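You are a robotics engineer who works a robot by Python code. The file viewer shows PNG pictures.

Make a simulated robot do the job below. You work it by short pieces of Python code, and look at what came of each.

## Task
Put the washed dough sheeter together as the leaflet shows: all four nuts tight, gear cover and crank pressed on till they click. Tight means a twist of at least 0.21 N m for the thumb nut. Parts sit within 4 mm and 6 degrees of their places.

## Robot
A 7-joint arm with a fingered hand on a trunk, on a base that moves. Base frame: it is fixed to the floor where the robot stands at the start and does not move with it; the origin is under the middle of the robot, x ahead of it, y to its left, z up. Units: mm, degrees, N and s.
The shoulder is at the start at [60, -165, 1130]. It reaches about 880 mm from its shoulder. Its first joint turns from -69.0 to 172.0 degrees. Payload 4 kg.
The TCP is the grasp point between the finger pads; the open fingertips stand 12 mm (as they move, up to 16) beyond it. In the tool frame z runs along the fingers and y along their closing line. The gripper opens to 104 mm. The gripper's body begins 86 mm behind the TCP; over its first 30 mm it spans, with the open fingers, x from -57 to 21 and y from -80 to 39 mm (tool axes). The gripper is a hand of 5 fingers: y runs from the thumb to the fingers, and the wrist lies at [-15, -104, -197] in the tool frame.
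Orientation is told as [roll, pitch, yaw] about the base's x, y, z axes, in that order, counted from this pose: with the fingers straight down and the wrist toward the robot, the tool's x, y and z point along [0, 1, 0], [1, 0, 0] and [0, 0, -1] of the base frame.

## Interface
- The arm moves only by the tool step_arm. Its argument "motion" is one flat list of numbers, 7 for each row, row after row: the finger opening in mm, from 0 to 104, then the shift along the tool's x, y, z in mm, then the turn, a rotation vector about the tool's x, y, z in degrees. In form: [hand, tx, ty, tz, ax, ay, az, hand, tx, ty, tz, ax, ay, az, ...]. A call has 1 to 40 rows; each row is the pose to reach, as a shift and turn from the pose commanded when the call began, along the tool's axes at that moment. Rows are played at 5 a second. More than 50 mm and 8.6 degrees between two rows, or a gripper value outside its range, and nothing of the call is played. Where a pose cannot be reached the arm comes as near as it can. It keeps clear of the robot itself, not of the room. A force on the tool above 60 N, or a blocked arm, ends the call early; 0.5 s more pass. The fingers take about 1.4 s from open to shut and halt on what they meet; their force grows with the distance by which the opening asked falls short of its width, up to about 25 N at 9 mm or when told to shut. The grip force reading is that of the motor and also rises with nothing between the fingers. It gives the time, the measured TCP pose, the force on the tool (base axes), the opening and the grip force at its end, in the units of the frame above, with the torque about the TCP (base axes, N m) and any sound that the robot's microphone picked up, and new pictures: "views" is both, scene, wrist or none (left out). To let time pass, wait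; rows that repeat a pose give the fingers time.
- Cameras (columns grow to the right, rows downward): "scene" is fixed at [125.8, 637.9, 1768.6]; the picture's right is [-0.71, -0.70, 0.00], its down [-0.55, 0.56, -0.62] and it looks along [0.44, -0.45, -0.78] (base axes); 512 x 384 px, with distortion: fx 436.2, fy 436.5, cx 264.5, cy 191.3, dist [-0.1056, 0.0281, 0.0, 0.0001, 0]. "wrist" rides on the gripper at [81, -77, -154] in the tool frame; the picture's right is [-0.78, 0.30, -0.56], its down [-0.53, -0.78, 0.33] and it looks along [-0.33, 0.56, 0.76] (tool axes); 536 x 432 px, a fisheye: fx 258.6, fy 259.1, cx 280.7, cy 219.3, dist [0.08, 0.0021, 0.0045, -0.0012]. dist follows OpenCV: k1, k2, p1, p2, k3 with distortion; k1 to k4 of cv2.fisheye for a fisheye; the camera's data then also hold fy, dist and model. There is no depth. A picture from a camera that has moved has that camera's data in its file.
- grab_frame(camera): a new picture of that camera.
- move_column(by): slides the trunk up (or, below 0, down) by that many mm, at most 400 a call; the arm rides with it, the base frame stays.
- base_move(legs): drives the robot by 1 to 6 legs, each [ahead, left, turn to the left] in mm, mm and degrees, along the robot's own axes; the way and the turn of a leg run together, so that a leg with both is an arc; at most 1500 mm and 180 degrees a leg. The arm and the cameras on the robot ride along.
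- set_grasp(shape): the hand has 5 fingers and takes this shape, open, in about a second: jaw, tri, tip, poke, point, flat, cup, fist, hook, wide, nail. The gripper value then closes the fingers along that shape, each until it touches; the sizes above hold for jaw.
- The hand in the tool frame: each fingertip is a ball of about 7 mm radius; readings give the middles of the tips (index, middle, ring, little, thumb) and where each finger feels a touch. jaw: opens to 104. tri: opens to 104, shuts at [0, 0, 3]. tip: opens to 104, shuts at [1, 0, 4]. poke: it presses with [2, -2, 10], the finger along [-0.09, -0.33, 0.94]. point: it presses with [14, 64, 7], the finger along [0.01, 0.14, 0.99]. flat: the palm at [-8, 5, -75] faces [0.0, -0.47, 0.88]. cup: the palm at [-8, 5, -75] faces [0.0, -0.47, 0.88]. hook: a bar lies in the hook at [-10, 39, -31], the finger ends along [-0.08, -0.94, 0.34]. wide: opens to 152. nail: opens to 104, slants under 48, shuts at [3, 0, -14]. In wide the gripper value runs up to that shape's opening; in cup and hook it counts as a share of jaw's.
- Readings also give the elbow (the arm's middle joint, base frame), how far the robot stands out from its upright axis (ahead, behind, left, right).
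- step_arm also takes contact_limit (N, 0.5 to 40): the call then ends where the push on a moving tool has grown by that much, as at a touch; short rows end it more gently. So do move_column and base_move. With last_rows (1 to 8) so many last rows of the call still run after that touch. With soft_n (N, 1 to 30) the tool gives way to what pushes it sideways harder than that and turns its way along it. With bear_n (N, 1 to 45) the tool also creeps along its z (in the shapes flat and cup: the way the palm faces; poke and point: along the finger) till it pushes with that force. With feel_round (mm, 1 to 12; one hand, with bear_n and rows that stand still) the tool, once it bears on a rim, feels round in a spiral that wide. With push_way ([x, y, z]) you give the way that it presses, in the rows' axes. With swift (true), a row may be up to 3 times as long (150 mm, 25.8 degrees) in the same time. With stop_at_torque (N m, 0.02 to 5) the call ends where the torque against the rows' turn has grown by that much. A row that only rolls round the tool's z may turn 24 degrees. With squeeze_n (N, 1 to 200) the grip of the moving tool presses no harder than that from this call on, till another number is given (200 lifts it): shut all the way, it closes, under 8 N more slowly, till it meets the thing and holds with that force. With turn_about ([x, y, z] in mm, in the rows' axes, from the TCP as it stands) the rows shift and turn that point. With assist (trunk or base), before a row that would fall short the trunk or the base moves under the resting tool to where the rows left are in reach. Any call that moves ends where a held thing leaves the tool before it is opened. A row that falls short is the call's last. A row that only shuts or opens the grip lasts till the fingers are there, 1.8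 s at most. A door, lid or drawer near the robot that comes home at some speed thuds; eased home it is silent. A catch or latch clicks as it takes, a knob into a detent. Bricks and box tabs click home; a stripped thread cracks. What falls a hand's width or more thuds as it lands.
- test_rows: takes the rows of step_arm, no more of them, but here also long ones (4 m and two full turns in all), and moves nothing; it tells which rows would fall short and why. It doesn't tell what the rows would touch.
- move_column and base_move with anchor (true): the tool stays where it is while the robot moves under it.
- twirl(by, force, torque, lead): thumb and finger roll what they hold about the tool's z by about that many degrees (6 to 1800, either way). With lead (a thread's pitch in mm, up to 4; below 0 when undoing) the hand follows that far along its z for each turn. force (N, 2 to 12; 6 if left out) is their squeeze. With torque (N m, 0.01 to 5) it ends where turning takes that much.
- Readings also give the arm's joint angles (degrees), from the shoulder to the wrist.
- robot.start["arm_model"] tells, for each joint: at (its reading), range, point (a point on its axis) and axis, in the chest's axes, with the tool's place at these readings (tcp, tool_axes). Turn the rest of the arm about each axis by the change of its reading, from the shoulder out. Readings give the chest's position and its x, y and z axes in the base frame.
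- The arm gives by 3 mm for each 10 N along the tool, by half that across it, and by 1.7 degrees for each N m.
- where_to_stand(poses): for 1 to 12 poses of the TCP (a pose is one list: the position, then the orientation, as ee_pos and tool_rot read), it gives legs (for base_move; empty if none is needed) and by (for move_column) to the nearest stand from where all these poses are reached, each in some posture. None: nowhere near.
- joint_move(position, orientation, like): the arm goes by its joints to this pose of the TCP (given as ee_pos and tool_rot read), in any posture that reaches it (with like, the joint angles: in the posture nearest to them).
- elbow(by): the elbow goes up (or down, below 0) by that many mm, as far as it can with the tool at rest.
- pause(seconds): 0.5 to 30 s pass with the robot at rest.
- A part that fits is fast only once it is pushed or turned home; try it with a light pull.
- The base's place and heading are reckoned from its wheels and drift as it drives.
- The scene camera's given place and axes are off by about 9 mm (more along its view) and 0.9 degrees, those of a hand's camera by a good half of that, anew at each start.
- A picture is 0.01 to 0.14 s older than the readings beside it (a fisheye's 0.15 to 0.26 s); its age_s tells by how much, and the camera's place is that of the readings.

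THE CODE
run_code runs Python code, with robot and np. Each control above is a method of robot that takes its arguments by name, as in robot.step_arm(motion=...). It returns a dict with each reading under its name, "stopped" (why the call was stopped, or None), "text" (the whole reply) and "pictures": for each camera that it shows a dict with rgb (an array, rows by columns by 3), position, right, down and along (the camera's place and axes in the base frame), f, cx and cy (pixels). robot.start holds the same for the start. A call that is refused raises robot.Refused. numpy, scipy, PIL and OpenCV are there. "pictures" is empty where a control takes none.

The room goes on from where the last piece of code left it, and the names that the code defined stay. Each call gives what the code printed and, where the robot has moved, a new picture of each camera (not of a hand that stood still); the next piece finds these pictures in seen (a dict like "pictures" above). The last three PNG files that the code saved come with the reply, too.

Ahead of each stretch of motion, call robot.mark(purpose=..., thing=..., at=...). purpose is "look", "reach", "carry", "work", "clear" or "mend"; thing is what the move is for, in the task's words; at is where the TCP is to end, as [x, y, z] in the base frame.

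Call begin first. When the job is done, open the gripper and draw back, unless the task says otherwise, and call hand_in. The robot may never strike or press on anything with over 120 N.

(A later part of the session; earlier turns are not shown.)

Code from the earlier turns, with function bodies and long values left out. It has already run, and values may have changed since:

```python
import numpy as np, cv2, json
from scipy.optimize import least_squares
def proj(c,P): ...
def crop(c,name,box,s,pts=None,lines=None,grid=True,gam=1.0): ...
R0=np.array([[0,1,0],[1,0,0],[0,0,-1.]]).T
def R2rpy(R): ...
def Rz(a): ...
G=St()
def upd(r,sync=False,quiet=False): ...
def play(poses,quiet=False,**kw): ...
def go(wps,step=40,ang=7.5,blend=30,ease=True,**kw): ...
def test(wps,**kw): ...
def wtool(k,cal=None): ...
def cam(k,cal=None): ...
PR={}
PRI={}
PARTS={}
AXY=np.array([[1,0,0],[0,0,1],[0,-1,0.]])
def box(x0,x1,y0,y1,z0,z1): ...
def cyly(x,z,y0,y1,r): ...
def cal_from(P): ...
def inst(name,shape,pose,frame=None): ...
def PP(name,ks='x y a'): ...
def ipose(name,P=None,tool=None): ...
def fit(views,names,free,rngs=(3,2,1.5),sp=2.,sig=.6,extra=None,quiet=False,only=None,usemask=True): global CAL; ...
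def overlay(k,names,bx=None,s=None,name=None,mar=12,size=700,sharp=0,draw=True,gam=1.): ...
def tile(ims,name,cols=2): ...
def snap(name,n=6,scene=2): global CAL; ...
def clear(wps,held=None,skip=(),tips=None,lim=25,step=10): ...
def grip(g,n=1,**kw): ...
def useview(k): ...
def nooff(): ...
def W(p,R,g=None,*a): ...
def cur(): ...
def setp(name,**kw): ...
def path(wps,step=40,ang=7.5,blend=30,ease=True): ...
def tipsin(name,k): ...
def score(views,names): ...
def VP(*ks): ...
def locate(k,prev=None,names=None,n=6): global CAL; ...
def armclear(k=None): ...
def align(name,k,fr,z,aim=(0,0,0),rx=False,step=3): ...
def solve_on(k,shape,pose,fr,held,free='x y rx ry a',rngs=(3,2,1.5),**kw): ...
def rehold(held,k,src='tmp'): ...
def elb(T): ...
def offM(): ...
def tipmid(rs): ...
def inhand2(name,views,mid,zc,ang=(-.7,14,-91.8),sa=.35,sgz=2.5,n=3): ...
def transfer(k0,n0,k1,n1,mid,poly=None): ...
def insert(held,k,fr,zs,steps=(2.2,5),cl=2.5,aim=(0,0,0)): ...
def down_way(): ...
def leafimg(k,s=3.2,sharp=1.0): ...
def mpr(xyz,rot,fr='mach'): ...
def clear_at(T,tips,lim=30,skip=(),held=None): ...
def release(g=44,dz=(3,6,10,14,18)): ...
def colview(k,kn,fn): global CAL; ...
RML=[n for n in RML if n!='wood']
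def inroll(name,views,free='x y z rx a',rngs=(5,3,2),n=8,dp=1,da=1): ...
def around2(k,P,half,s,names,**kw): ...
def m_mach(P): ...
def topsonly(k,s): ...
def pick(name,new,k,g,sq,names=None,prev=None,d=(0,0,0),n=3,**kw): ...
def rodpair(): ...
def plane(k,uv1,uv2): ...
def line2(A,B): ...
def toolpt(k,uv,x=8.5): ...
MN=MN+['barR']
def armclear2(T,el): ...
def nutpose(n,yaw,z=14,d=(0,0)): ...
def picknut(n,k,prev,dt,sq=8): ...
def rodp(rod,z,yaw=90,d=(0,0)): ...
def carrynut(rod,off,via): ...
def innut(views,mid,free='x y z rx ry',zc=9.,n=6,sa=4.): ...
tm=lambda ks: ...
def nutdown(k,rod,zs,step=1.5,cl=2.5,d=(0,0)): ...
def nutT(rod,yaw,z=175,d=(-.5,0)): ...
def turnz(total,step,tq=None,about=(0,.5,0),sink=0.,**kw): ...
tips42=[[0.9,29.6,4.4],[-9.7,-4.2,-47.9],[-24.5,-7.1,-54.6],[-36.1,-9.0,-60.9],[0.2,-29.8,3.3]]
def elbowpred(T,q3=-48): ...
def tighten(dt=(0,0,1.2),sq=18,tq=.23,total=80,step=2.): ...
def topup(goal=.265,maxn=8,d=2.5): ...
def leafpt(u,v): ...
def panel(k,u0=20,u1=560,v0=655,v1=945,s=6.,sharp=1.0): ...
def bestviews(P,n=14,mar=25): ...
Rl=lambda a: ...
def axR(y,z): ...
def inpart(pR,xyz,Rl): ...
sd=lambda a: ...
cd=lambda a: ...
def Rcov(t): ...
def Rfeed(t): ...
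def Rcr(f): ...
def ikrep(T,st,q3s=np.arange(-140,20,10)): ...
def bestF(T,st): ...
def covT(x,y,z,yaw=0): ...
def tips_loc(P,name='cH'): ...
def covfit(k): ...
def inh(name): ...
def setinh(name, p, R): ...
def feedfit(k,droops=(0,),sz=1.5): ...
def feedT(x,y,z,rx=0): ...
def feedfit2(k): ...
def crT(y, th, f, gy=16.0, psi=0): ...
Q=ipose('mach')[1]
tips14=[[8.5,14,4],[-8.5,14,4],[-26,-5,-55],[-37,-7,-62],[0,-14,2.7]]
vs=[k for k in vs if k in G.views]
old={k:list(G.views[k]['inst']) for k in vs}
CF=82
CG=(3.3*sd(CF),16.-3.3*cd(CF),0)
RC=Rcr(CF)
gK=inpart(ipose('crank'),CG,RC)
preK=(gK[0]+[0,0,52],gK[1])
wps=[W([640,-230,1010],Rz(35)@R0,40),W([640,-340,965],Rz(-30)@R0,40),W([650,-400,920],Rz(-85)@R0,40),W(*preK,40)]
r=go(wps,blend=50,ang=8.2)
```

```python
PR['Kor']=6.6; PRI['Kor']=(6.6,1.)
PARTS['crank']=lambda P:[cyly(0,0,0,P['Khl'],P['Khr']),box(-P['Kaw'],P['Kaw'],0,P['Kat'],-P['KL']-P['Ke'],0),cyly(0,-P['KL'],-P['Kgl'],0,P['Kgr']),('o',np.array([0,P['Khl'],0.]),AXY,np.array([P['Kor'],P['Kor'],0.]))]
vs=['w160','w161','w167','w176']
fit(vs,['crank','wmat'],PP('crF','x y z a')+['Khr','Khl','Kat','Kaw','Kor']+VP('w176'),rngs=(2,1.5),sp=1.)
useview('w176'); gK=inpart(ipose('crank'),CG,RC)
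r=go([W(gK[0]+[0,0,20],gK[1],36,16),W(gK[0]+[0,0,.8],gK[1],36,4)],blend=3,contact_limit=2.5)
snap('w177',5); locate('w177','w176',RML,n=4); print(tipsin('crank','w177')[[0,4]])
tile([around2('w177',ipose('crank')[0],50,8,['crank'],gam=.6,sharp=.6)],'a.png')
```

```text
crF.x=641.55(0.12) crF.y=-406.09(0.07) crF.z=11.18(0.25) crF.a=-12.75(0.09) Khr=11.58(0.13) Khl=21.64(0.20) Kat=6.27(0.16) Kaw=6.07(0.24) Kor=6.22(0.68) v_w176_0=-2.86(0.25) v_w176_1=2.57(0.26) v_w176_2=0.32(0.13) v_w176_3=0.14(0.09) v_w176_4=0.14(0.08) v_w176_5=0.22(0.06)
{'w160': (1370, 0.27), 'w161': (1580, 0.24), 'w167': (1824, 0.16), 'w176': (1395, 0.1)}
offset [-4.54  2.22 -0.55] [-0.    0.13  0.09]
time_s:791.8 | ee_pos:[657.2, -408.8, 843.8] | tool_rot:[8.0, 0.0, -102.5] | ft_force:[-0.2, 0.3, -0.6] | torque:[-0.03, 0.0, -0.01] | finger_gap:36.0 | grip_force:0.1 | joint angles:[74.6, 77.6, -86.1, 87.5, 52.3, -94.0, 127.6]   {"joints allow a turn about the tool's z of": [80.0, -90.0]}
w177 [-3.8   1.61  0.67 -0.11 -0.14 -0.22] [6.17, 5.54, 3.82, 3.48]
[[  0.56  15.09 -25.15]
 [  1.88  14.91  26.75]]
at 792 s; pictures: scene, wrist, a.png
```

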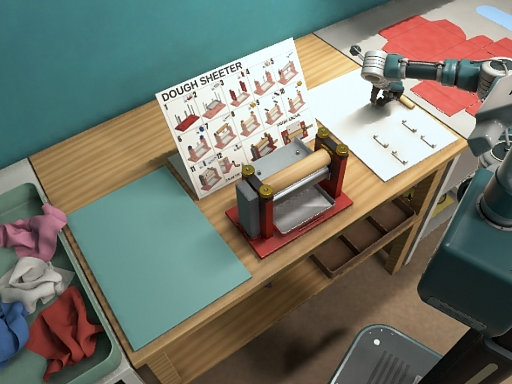

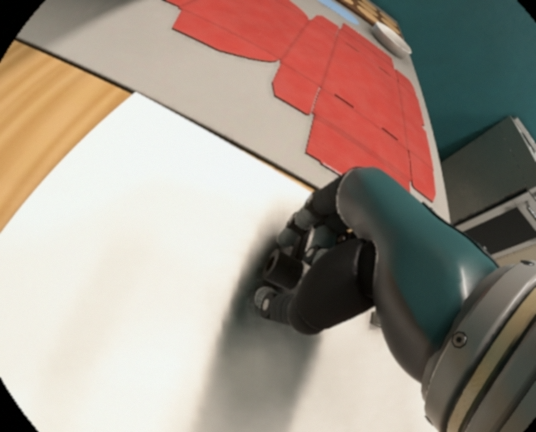

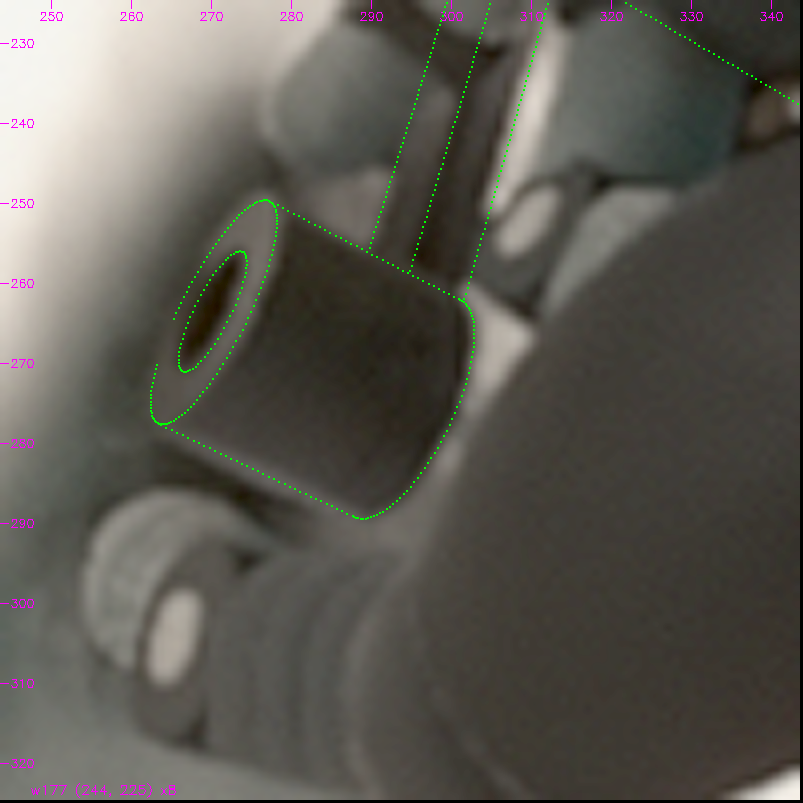

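```python
Q=ipose('crank')[1]; d=Q@np.array([-1.8,0.2,-.7]); q=(G.p+d,G.R.copy(),9)
r=play([(q[0],q[1],G.grip),q,q,q],squeeze_n=20)
if r['grip_force']<16: r=grip(9,3)
print(r['fingertips'],r.get('touch'))
snap('w178',5); locate('w178','w177',['wmat'],n=2)
inst('crankg','crank',[0,0,0,0,0,0],'crF2'); G.views['w178']['inst']=[x if x!='crank' else 'crankg' for x in G.scene]
fit(['w178'],['crankg'],PP('crankg','y z rx'),rngs=(3,2,1.5),sp=1.); print(tipsin('crankg','w178')[[0,4]])
tile([around2('w178',ipose('crank')[0],50,8,['crankg'],gam=.6,sharp=.6)],'a.png')
```

```text
time_s:793.7 | ee_pos:[657.7, -409.4, 841.5] | tool_rot:[8.0, 0.1, -102.5] | ft_force:[0.1, -0.6, -0.5] | torque:[0.03, 0.03, 0.05] | finger_gap:18.8 | grip_force:19.9 | joint angles:[74.4, 77.7, -86.2, 87.4, 52.3, -93.7, 127.7]   {'mean force': [-0.3, 0.21, 0.11], 'touch': [[1.2, 10.9, 0.9], None, None, None, [2.0, -10.9, -0.1]], "joints allow a turn about the tool's z of": [80.0, -90.0]}
[[0.3, 14.1, 2.9], [-9.5, -2.8, -57.2], [-24.1, -5.5, -64.2], [-35.9, -7.4, -69.0], [3.7, -14.5, 1.7]] [[1.2, 10.9, 0.9], None, None, None, [2.0, -10.9, -0.1]]
w178 [-3.38  0.35 -1.51 -0.09 -0.14 -0.17] [6.95, 6.95]
crankg.y=-1.50(0.20) crankg.z=-1.94(0.46) crankg.rx=1.57(0.42)
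{'w178': (130, 0.49)}
[[ -2.22  17.63 -14.32]
 [ -0.55  21.7   14.17]]
at 794 s; pictures: scene, wrist, a.png
```

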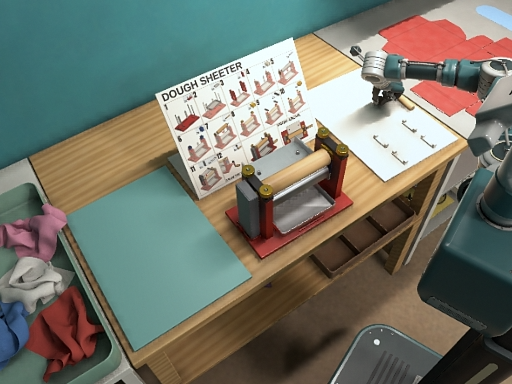

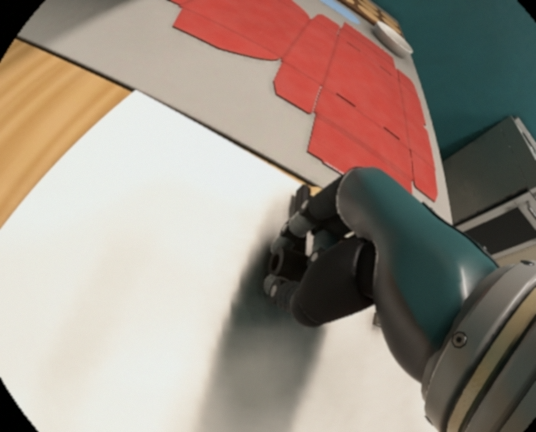

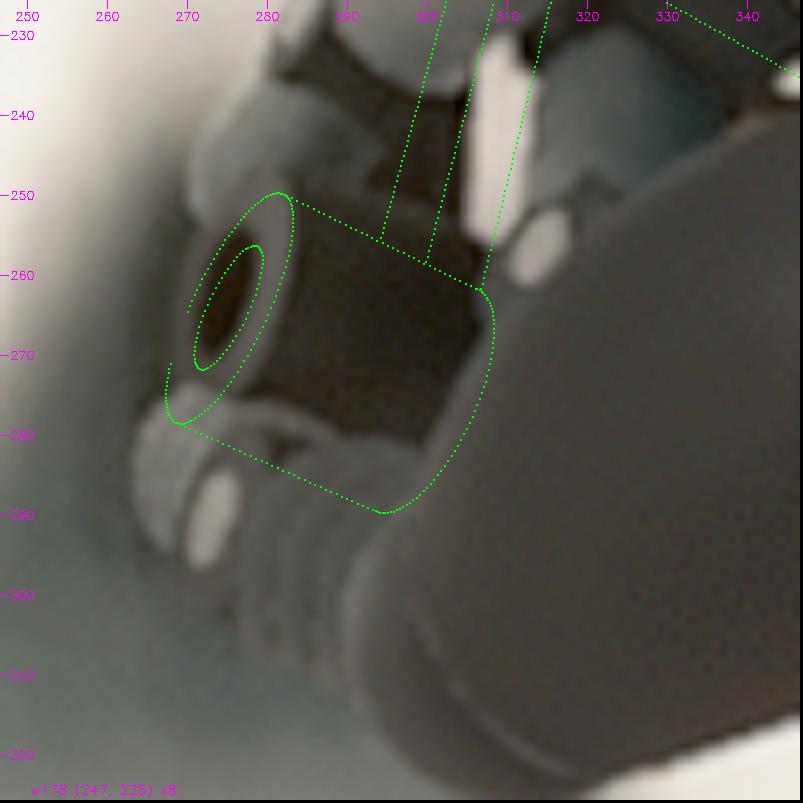

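```python
tile([crop(G.views[k],None,(250,170,350,310),6,gam=.55) for k in('w177','w178')]+[crop(G.views[k]['S'],None,(360,75,430,125),9,gam=.8) for k in('w176','w178')],'a.png',2)
```

```text
at 794 s; pictures: a.png
```

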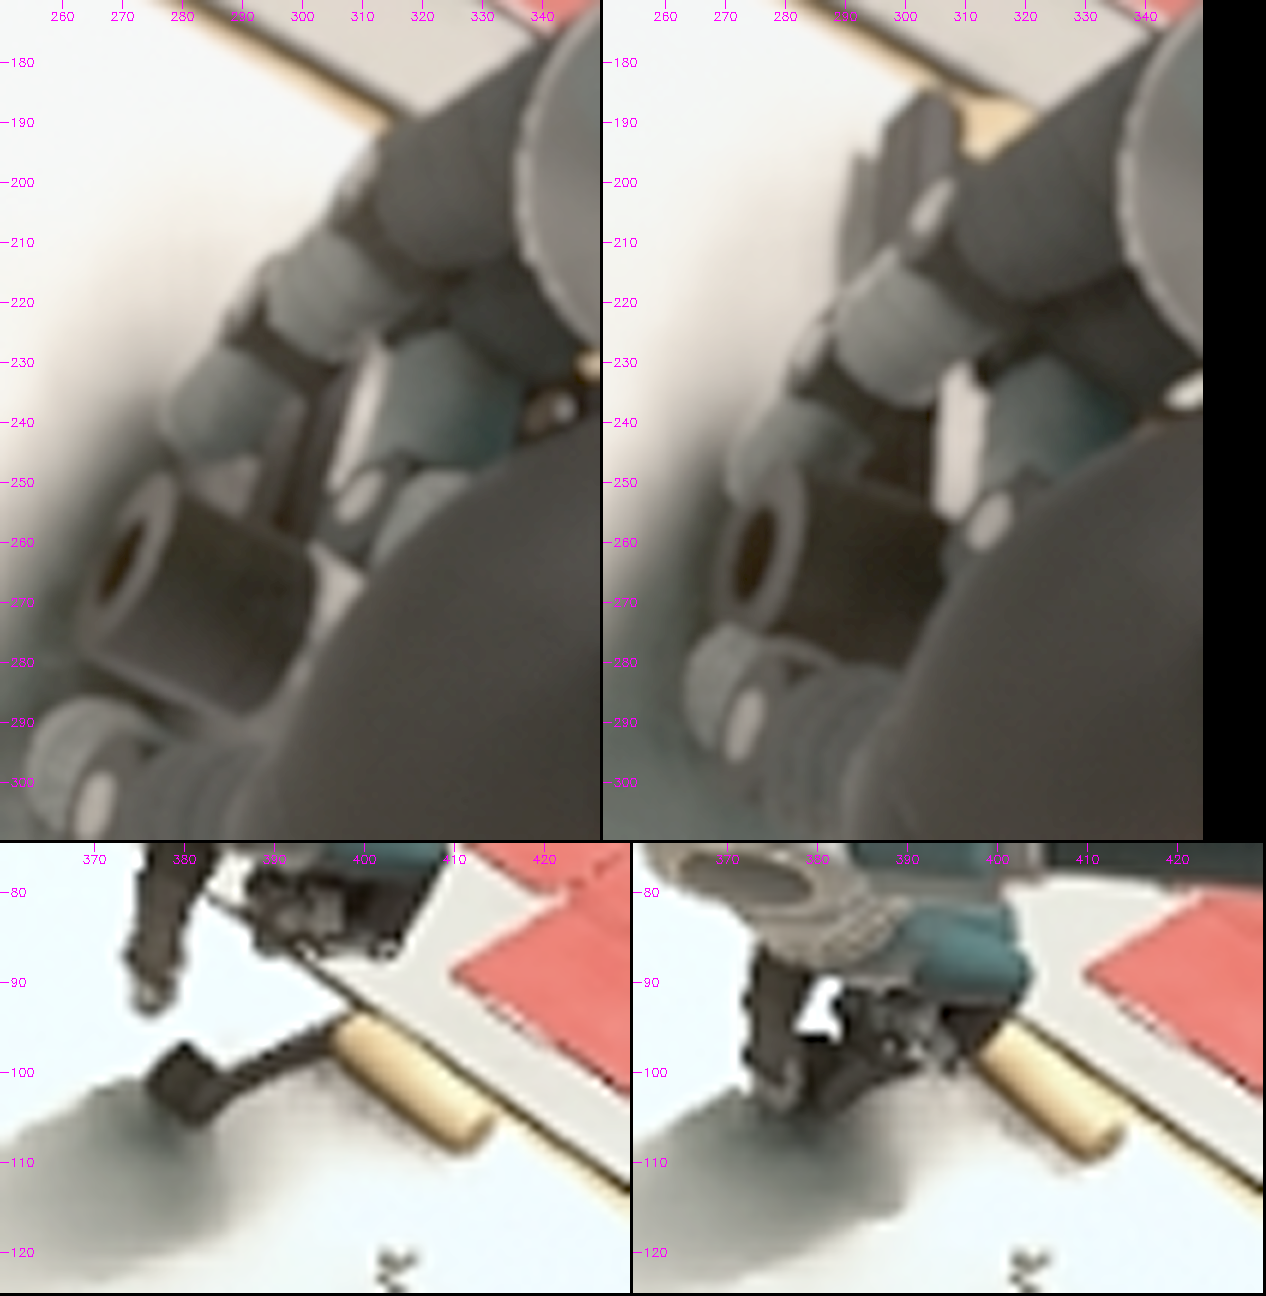

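```python
G.views['w178']['inst']=[x if x!='crank' else 'crankg' for x in G.scene]
c=cam('w178')
# hand-picked points: hole centre, arm tip
def crpts(P): 
    p,R=ipose('crankg',P); return p+np.array([[0,P['Khl'],0],[0,3.1,-P['KL']-P['Ke']]])@R.T
print(proj(c,crpts(PR)))
best=None
for rx in(-12,-6,6,12):
    for a in(-5,0,5):
        setp('crankg',x=0,y=0,z=0,rx=rx,ry=0,a=a)
        def res(x):
            P=dict(PR); P.update(zip(PP('crankg','y z rx'),x)); return np.r_[(proj(c,crpts(P))-[[274.8,261.8],[303,188]]).ravel()]
        s=least_squares(res,[0,0,rx]); PR.update(zip(PP('crankg','y z rx'),map(float,s.x)))
        fit(['w178','S:w178'],['crankg'],PP('crankg','x y z rx ry a'),rngs=(2.5,1.5),sp=1.,quiet=True); sc_=score(['w178','S:w178'],['crankg'])
        if best is None or sc_>best[0]: best=(sc_,{k:PR[k] for k in PP('crankg','x y z rx ry a')},s.x,s.fun)
print(best); PR.update(best[1]); print(tipsin('crankg','w178')[[0,4]])
tile([overlay('w178',['crankg'],bx=(250,170,350,310),s=6,gam=.55),overlay('S:w178',['crankg'],bx=(360,75,430,125),s=10)],'a.png',2)
```

```text
[[274.95 263.86]
 [315.76 197.46]]
(np.float32(4.6214476), {'crankg.x': 0.5741563268338807, 'crankg.y': 0.08062696025675131, 'crankg.z': -6.880767999830044, 'crankg.rx': 12.264586800805086, 'crankg.ry': 0.2939791781764505, 'crankg.a': -2.8435917373149655}, array([-0.92, -7.86, 11.75]), array([-0.1 ,  0.23,  0.19, -0.33]))
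[[ -3.56  14.01 -12.16]
 [ -2.2   23.38  15.07]]
at 794 s; pictures: a.png
```

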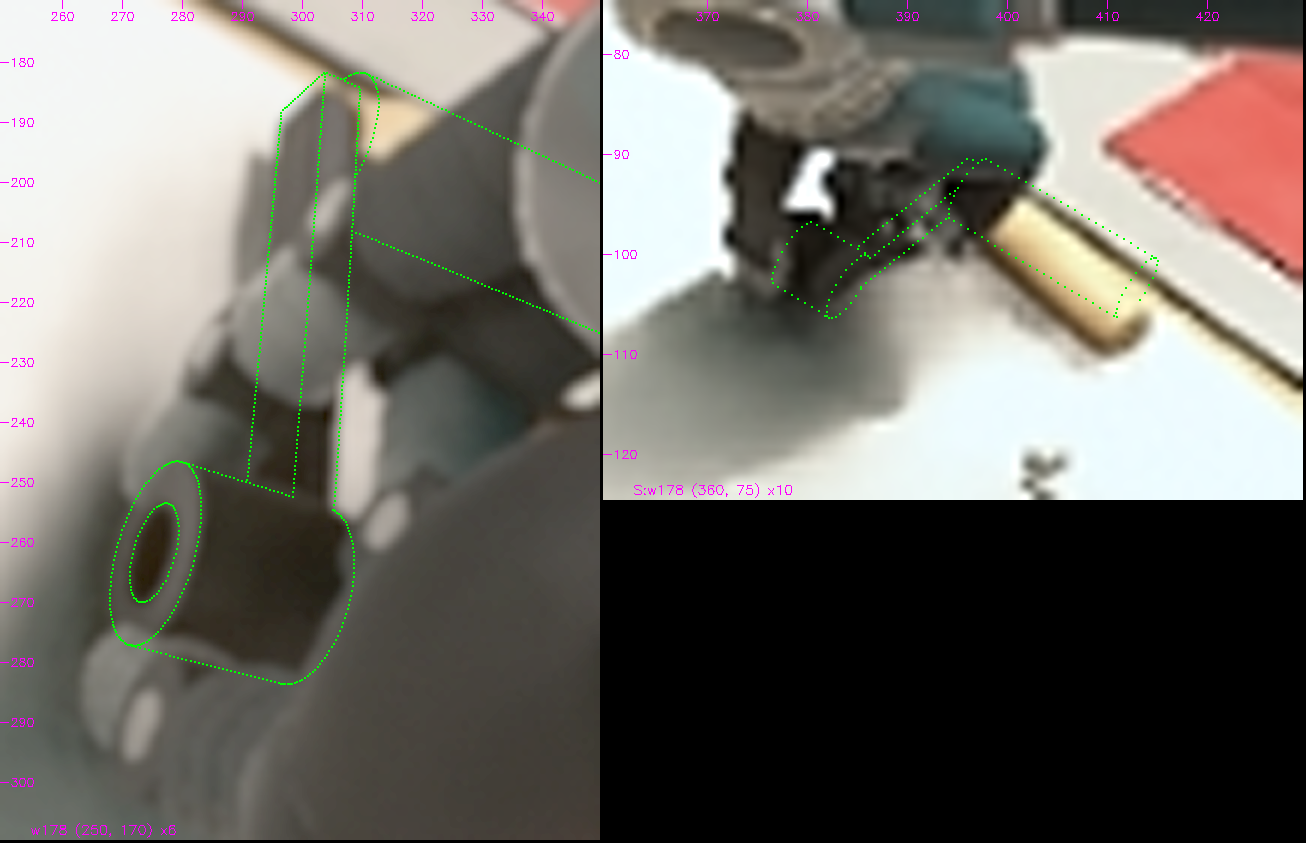

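```python
cs=cam('S:w178'); ks=PP('crankg','x y z rx ry a'); tp,tR=wtool('w178'); tipsW=tp+np.array([[0.3,14.1,2.9],[3.7,-14.5,1.7]])@tR.T
def res(x):
    P=dict(PR); P.update(zip(ks,x)); p,R=ipose('crankg',P)
    H=proj(cs,p+np.array([[0,-P['Kgl'],-P['KL']],[0,-12,-P['KL']]])@R.T); dirn=H[0]-H[1]; dirn/=np.linalg.norm(dirn)
    t=(tipsW-p)@R
    return np.r_[(proj(c,crpts(P))-[[274.8,261.8],[303,189]]).ravel(),(H[0]-[412.2,107.2]),np.cross(dirn,H[1]-[400.3,97.2]),(np.hypot(t[:,0],t[:,2]).mean()-15)*.5,(t[0,2]+t[1,2])*.5,x[:3]*.05,x[3:]*.02]
s=least_squares(res,np.zeros(6)); print(s.x.round(1),s.fun.round(1)); PR.update(zip(ks,map(float,s.x)))
fit(['w178','S:w178'],['crankg'],ks,rngs=(1.5,1.2),sp=1.); print(tipsin('crankg','w178')[[0,4]])
tile([overlay('w178',['crankg'],bx=(250,170,350,310),s=6,gam=.55),overlay('S:w178',['crankg'],bx=(360,75,430,125),s=10)],'a.png',2)
```

```text
[ -0.5   0.9  -4.9  10.    2.4 -10.4] [ 0.1  0.   0.1  0.1 -0.8 -0.7  0.4 -0.3  0.3 -0.   0.  -0.2  0.2  0.  -0.2]
crankg.x=3.07(1.48) crankg.y=1.06(0.52) crankg.z=-4.45(0.89) crankg.rx=10.60(0.29) crankg.ry=3.23(0.60) crankg.a=-3.32(0.78)
{'w178': (278, 0.39), 'S:w178': (113, 0.51)}
[[ -5.54  12.72 -14.23]
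 [ -5.67  21.31  13.29]]
at 794 s; pictures: a.png
```

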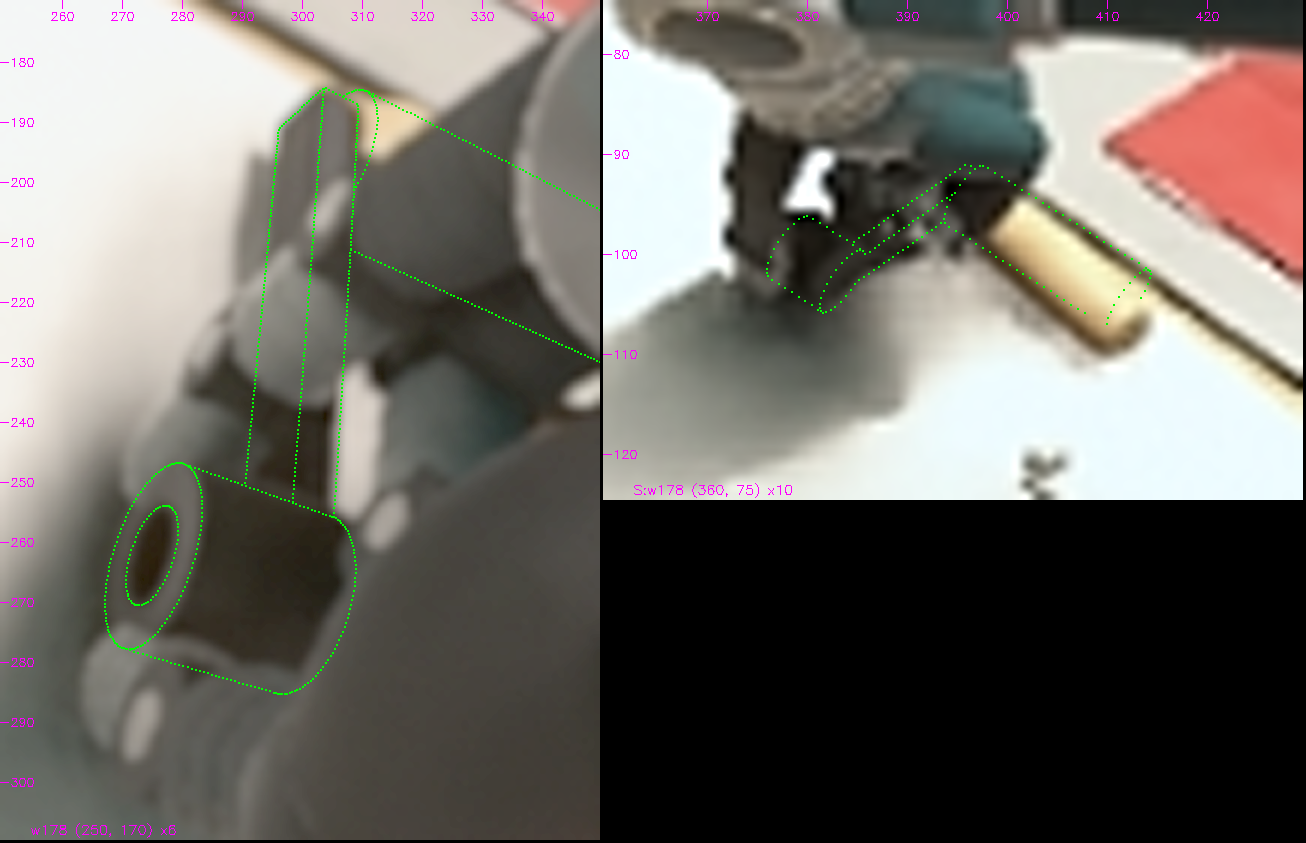

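```python
snap('w179',8,8); PR.update({a.replace('w178','w179'):PR[a] for a in VP('w178')}); CAL=cal_from(PR); G.views['w179']['inst']=G.views['w178']['inst']
tile([overlay('S:w176',['crank','wmat'],bx=(365,80,425,120),s=12),overlay('S:w179',['crank'],bx=(365,80,425,120),s=12,draw=False),overlay('S:w177',['crank'],bx=(365,80,425,120),s=12,draw=False),crop(G.views['w179'],None,(255,170,345,300),5,gam=.45)],'a.png',2)
```

```text
at 794 s; pictures: a.png
```

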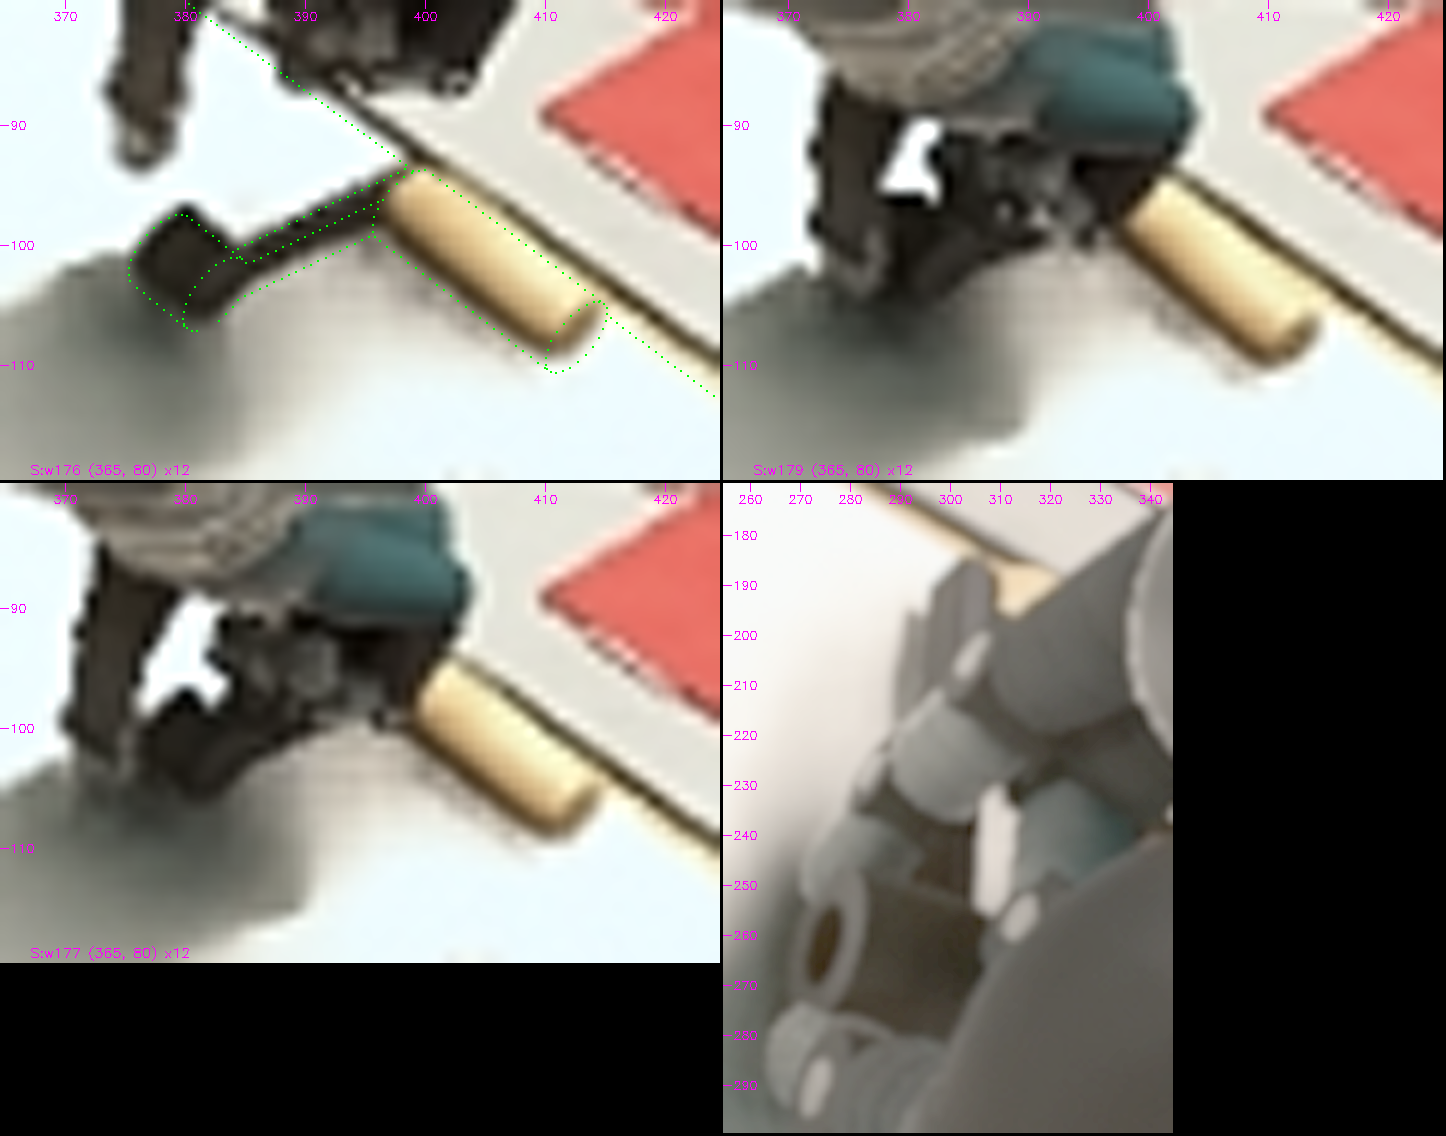

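```python
def res2(x,wS=1.):
    P=dict(PR); P.update(zip(ks,x)); p,R=ipose('crankg',P)
    H=proj(cs,p+np.array([[0,-P['Kgl']+2,-P['KL']],[0,-20,-P['KL']]])@R.T); dirn=H[0]-H[1]; dirn/=np.linalg.norm(dirn)
    t=(tipsW-p)@R; low=(p+np.array([[0,-P['Kgl']+3,-P['KL']],[0,0,-P['KL']],[0,0,0],[0,P['Khl'],0]])@R.T)[:,2]-(828.2+11.)
    return np.r_[(proj(c,crpts(P))-[[274.8,261.8],[303,189]]).ravel(),wS*(H[0]-[412.0,107.3]),wS*np.cross(dirn,H[1]-[401.5,98.6]),(np.hypot(t[:,0],t[:,2]).mean()-15)*.5,(t[0,2]+t[1,2])*.5,np.minimum(low,0),x[:3]*.03,x[3:]*.01]
rs=np.random.RandomState(0); sols=[]
for i in range(25):
    s=least_squares(res2,rs.randn(6)*[3,3,3,15,25,15]); sols.append((round(s.cost,2),tuple(s.x.round(0))))
print(sorted(set(sols))[:5])
setp('crankg',x=0,y=0,z=0,rx=0,ry=0,a=0); A=overlay('w179',['crankg'],bx=(255,170,365,300),s=6,gam=.5)
B=overlay('w177',['crank'],bx=(255,170,365,300),s=6,gam=.5)
tile([B,A],'a.png',2)
```

```text
[(np.float64(8.06), (np.float64(4.0), np.float64(1.0), np.float64(-4.0), np.float64(10.0), np.float64(4.0), np.float64(-0.0)))]
at 794 s; pictures: a.png
```

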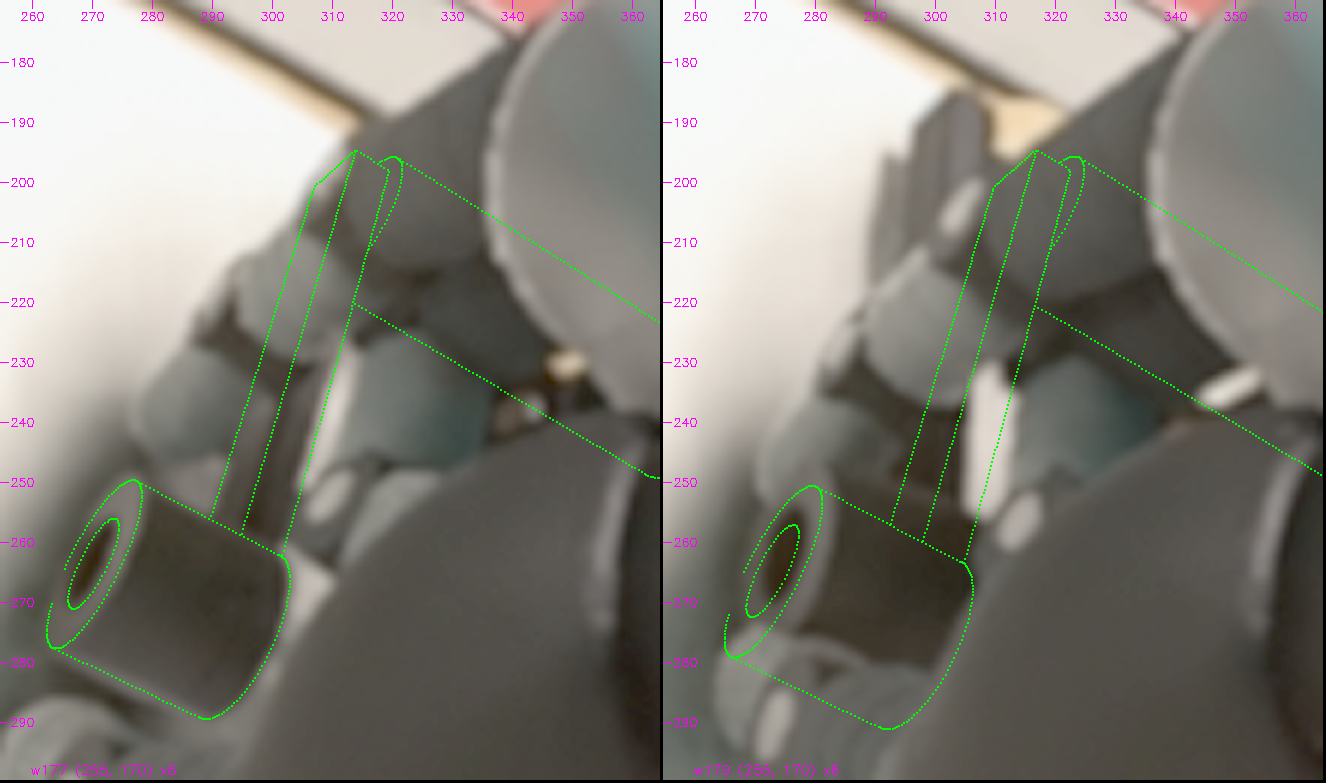

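```python
setp('crankg',x=1,y=.5,z=-5,rx=10.5,ry=0,a=0)
bx=(372,86,420,116)
a=G.views['w177']['S']['rgb'].astype(float); b=G.views['w179']['S']['rgb'].astype(float)
D=np.clip(128+(b-a)*1.5,0,255).astype(np.uint8)
tile([overlay('S:w177',['crank'],bx=bx,s=16,gam=.6),overlay('S:w179',['crankg'],bx=bx,s=16,gam=.6),crop(D,None,bx,16),overlay('w179',['crankg'],bx=(255,170,365,290),s=5,gam=.5)],'a.png',2)
print(G.last['touch'],G.last['fingertips'])
```

```text
[[1.2, 10.9, 0.9], None, None, None, [2.0, -10.9, -0.1]] [[0.3, 14.1, 2.9], [-9.5, -2.8, -57.2], [-24.1, -5.5, -64.2], [-35.9, -7.4, -69.0], [3.7, -14.5, 1.7]]
at 794 s; pictures: a.png
```

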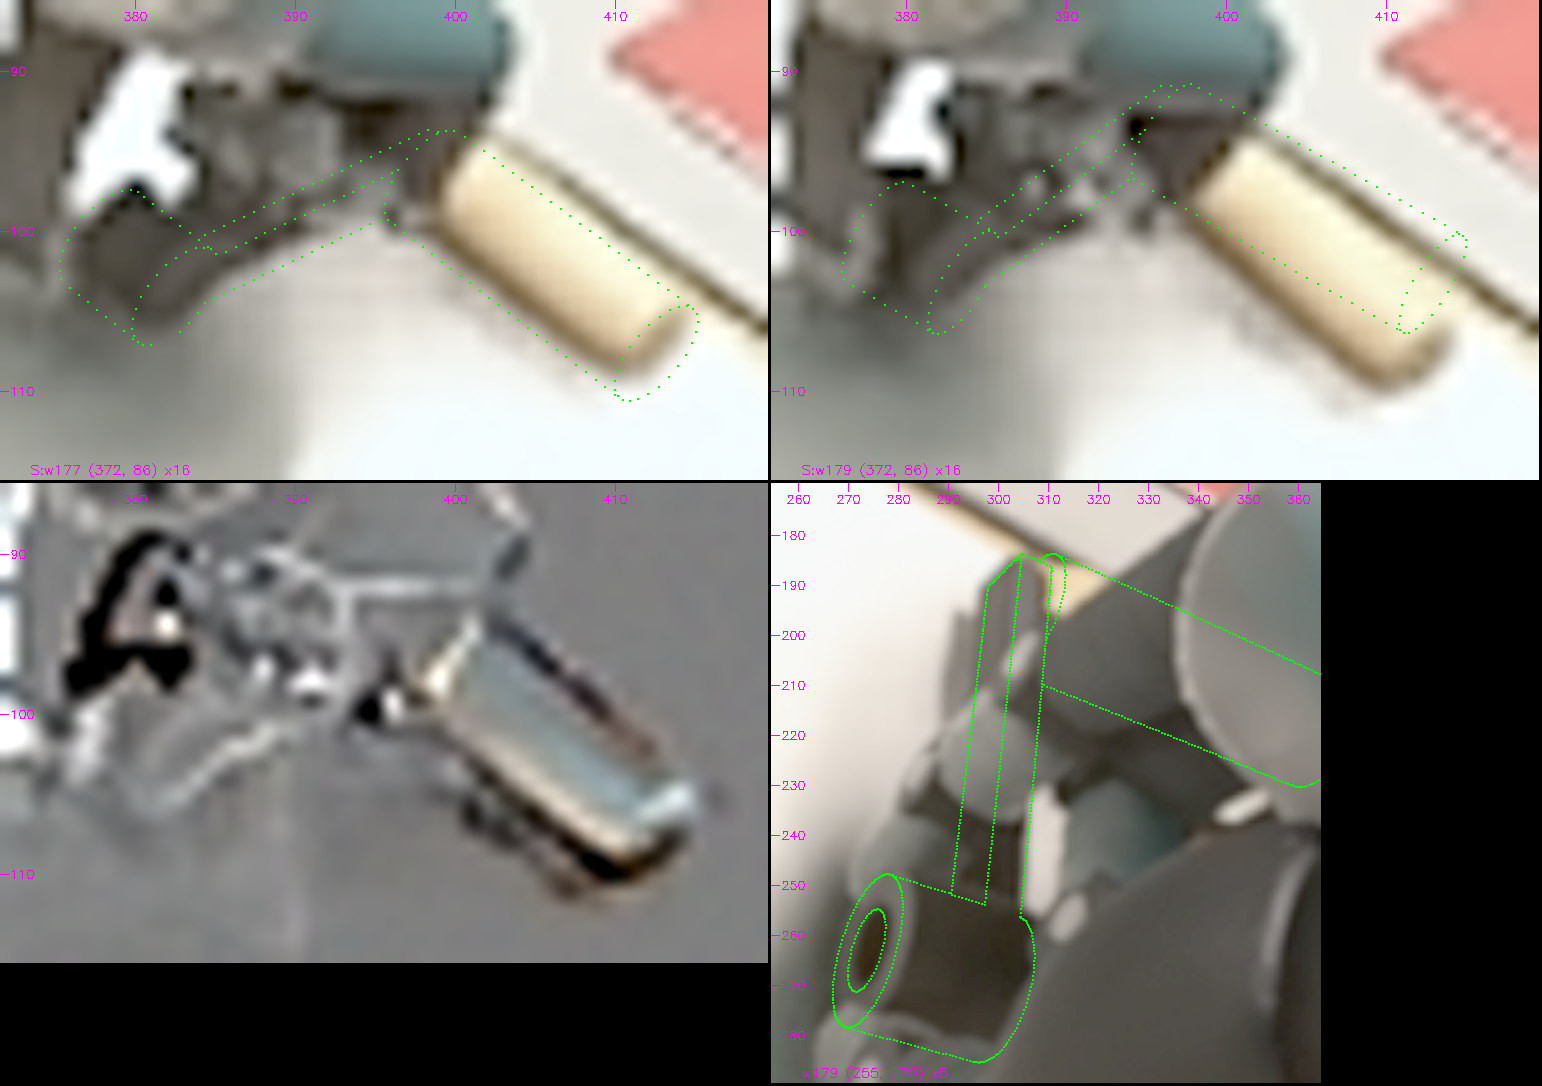

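```python
r=upd(robot.pause(seconds=0.5)); print(r['fingertips'],r.get('touch'))
snap('w180',6,6); locate('w180','w177',['wmat'],n=2); G.views['w180']['inst']=G.views['w178']['inst']
setp('crankg',x=0,y=0,z=0,rx=0,ry=0,a=0)
tile([overlay('S:w180',['crankg'],bx=bx,s=14,gam=.6),overlay('w180',['crankg'],bx=(255,170,365,300),s=6,gam=.5)],'a.png',2)
```

```text
time_s:794.2 | ee_pos:[657.8, -409.3, 841.6] | tool_rot:[8.0, 0.1, -102.4] | ft_force:[0.1, -1.0, 0.2] | torque:[0.04, 0.05, -0.01] | finger_gap:19.2 | grip_force:20.1 | joint angles:[74.4, 77.7, -86.2, 87.4, 52.3, -93.6, 127.6]   {'mean force': [0.13, -0.2, 0.63], 'touch': [[1.6, 11.5, 1.1], None, None, None, [3.1, -10.3, -0.3]]}
[[0.3, 14.1, 2.9], [-8.8, -3.2, -58.0], [-26.0, -3.6, -64.9], [-37.0, -6.3, -70.5], [4.5, -14.4, 1.8]] [[1.6, 11.5, 1.1], None, None, None, [3.1, -10.3, -0.3]]
w180 [-3.53  0.28 -1.45 -0.05 -0.11 -0.18] [7.04, 7.04]
at 794 s; pictures: scene, wrist, a.png
```

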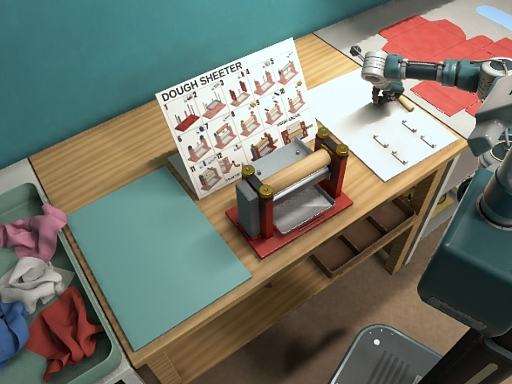

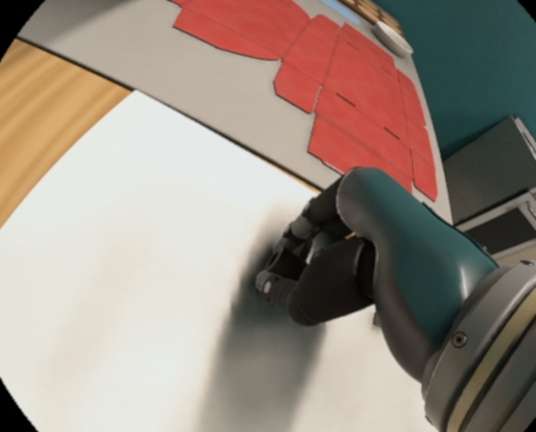

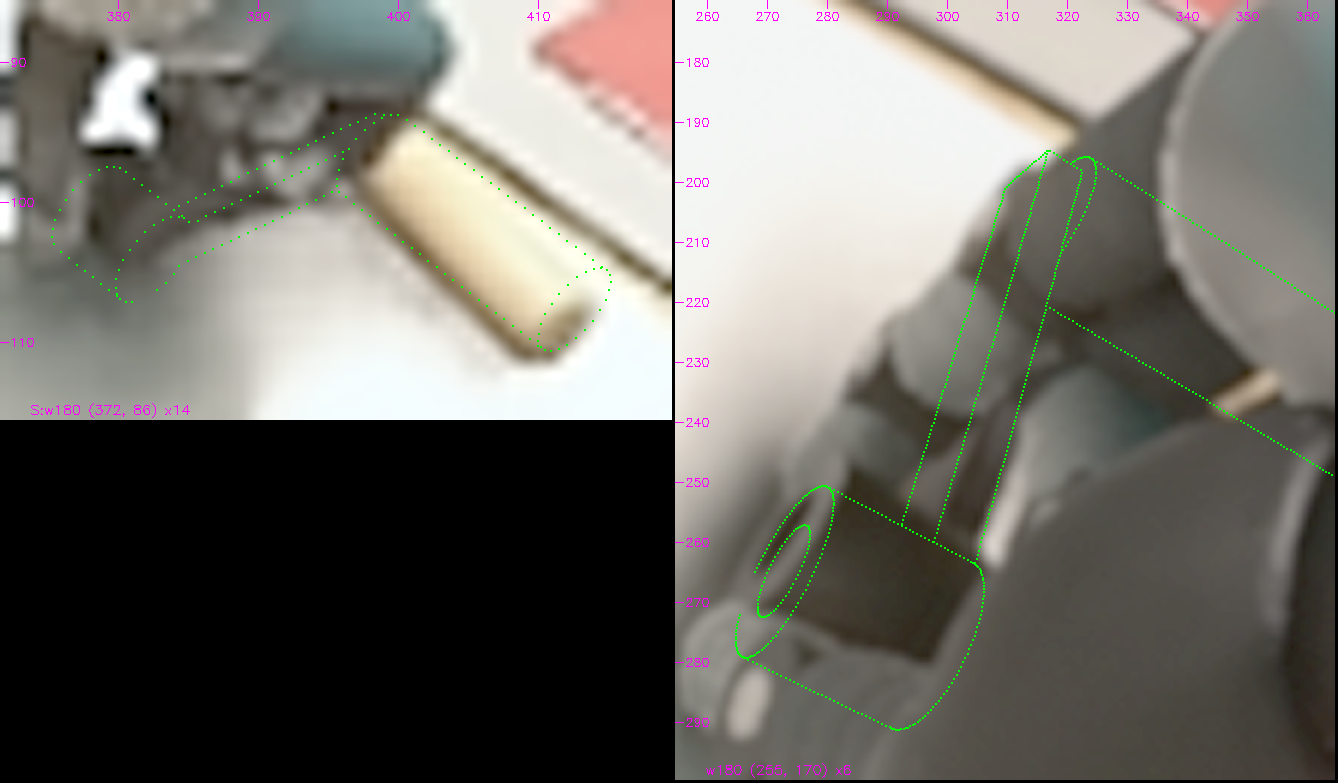

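```python
c=cam('w180'); cs=cam('S:w180'); tp,tR=wtool('w180'); tipsW=tp+np.array([[0.3,14.1,2.9],[4.5,-14.4,1.8]])@tR.T
def res3(x):
    P=dict(PR); P.update(zip(ks,x)); p,R=ipose('crankg',P)
    H=proj(cs,p+np.array([[0,-P['Kgl']+2,-P['KL']],[0,-20,-P['KL']]])@R.T); dirn=H[0]-H[1]; dirn/=np.linalg.norm(dirn)
    t=(tipsW-p)@R; low=(p+np.array([[0,-P['Kgl']+3,-P['KL']],[0,0,-P['KL']],[0,0,0],[0,P['Khl'],0]])@R.T)[:,2]-(828.2+11.)
    A=proj(c,p+np.array([[P['Kaw'],0,-14],[0,P['Khl'],0]])@R.T)
    return np.r_[A[1]-[272.3,260.5],(A[0,0]-305.5-(257-A[0,1])*.33)*.7,(H[0]-[411.2,108.4]),np.cross(dirn,H[1]-[401.5,98.8]),(np.hypot(t[:,0],t[:,2]).mean()-15.3)*.5,(t[0,2]+t[1,2])*.5,np.minimum(low,0),x[:3]*.03,x[3:]*.01]
s=least_squares(res3,np.zeros(6)); print(s.x.round(1),s.fun.round(1)); PR.update(zip(ks,map(float,s.x)))
G.views['w180']['mask']=None if False else G.views['w180'].get('mask')
print(tipsin('crankg','w180')[[0,4]])
tile([overlay('S:w180',['crankg'],bx=bx,s=14,gam=.6),overlay('w180',['crankg'],bx=(250,225,325,300),s=10,gam=.45),overlay('w180',['crankg'],bx=(250,225,325,300),s=10,gam=.45,draw=False)],'a.png',2)
```

```text
[ 1.4  2.3 -0.2 -4.1 -1.1 -2.5] [-0.2 -0.1  0.4  0.4 -0.2  0.1 -0.3 -0.1 -0.1  0.   0.   0.   0.   0.1 -0.  -0.  -0.  -0. ]
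[[ -4.51  15.11 -14.48]
 [ -2.42  17.23  14.2 ]]
at 794 s; pictures: a.png
```

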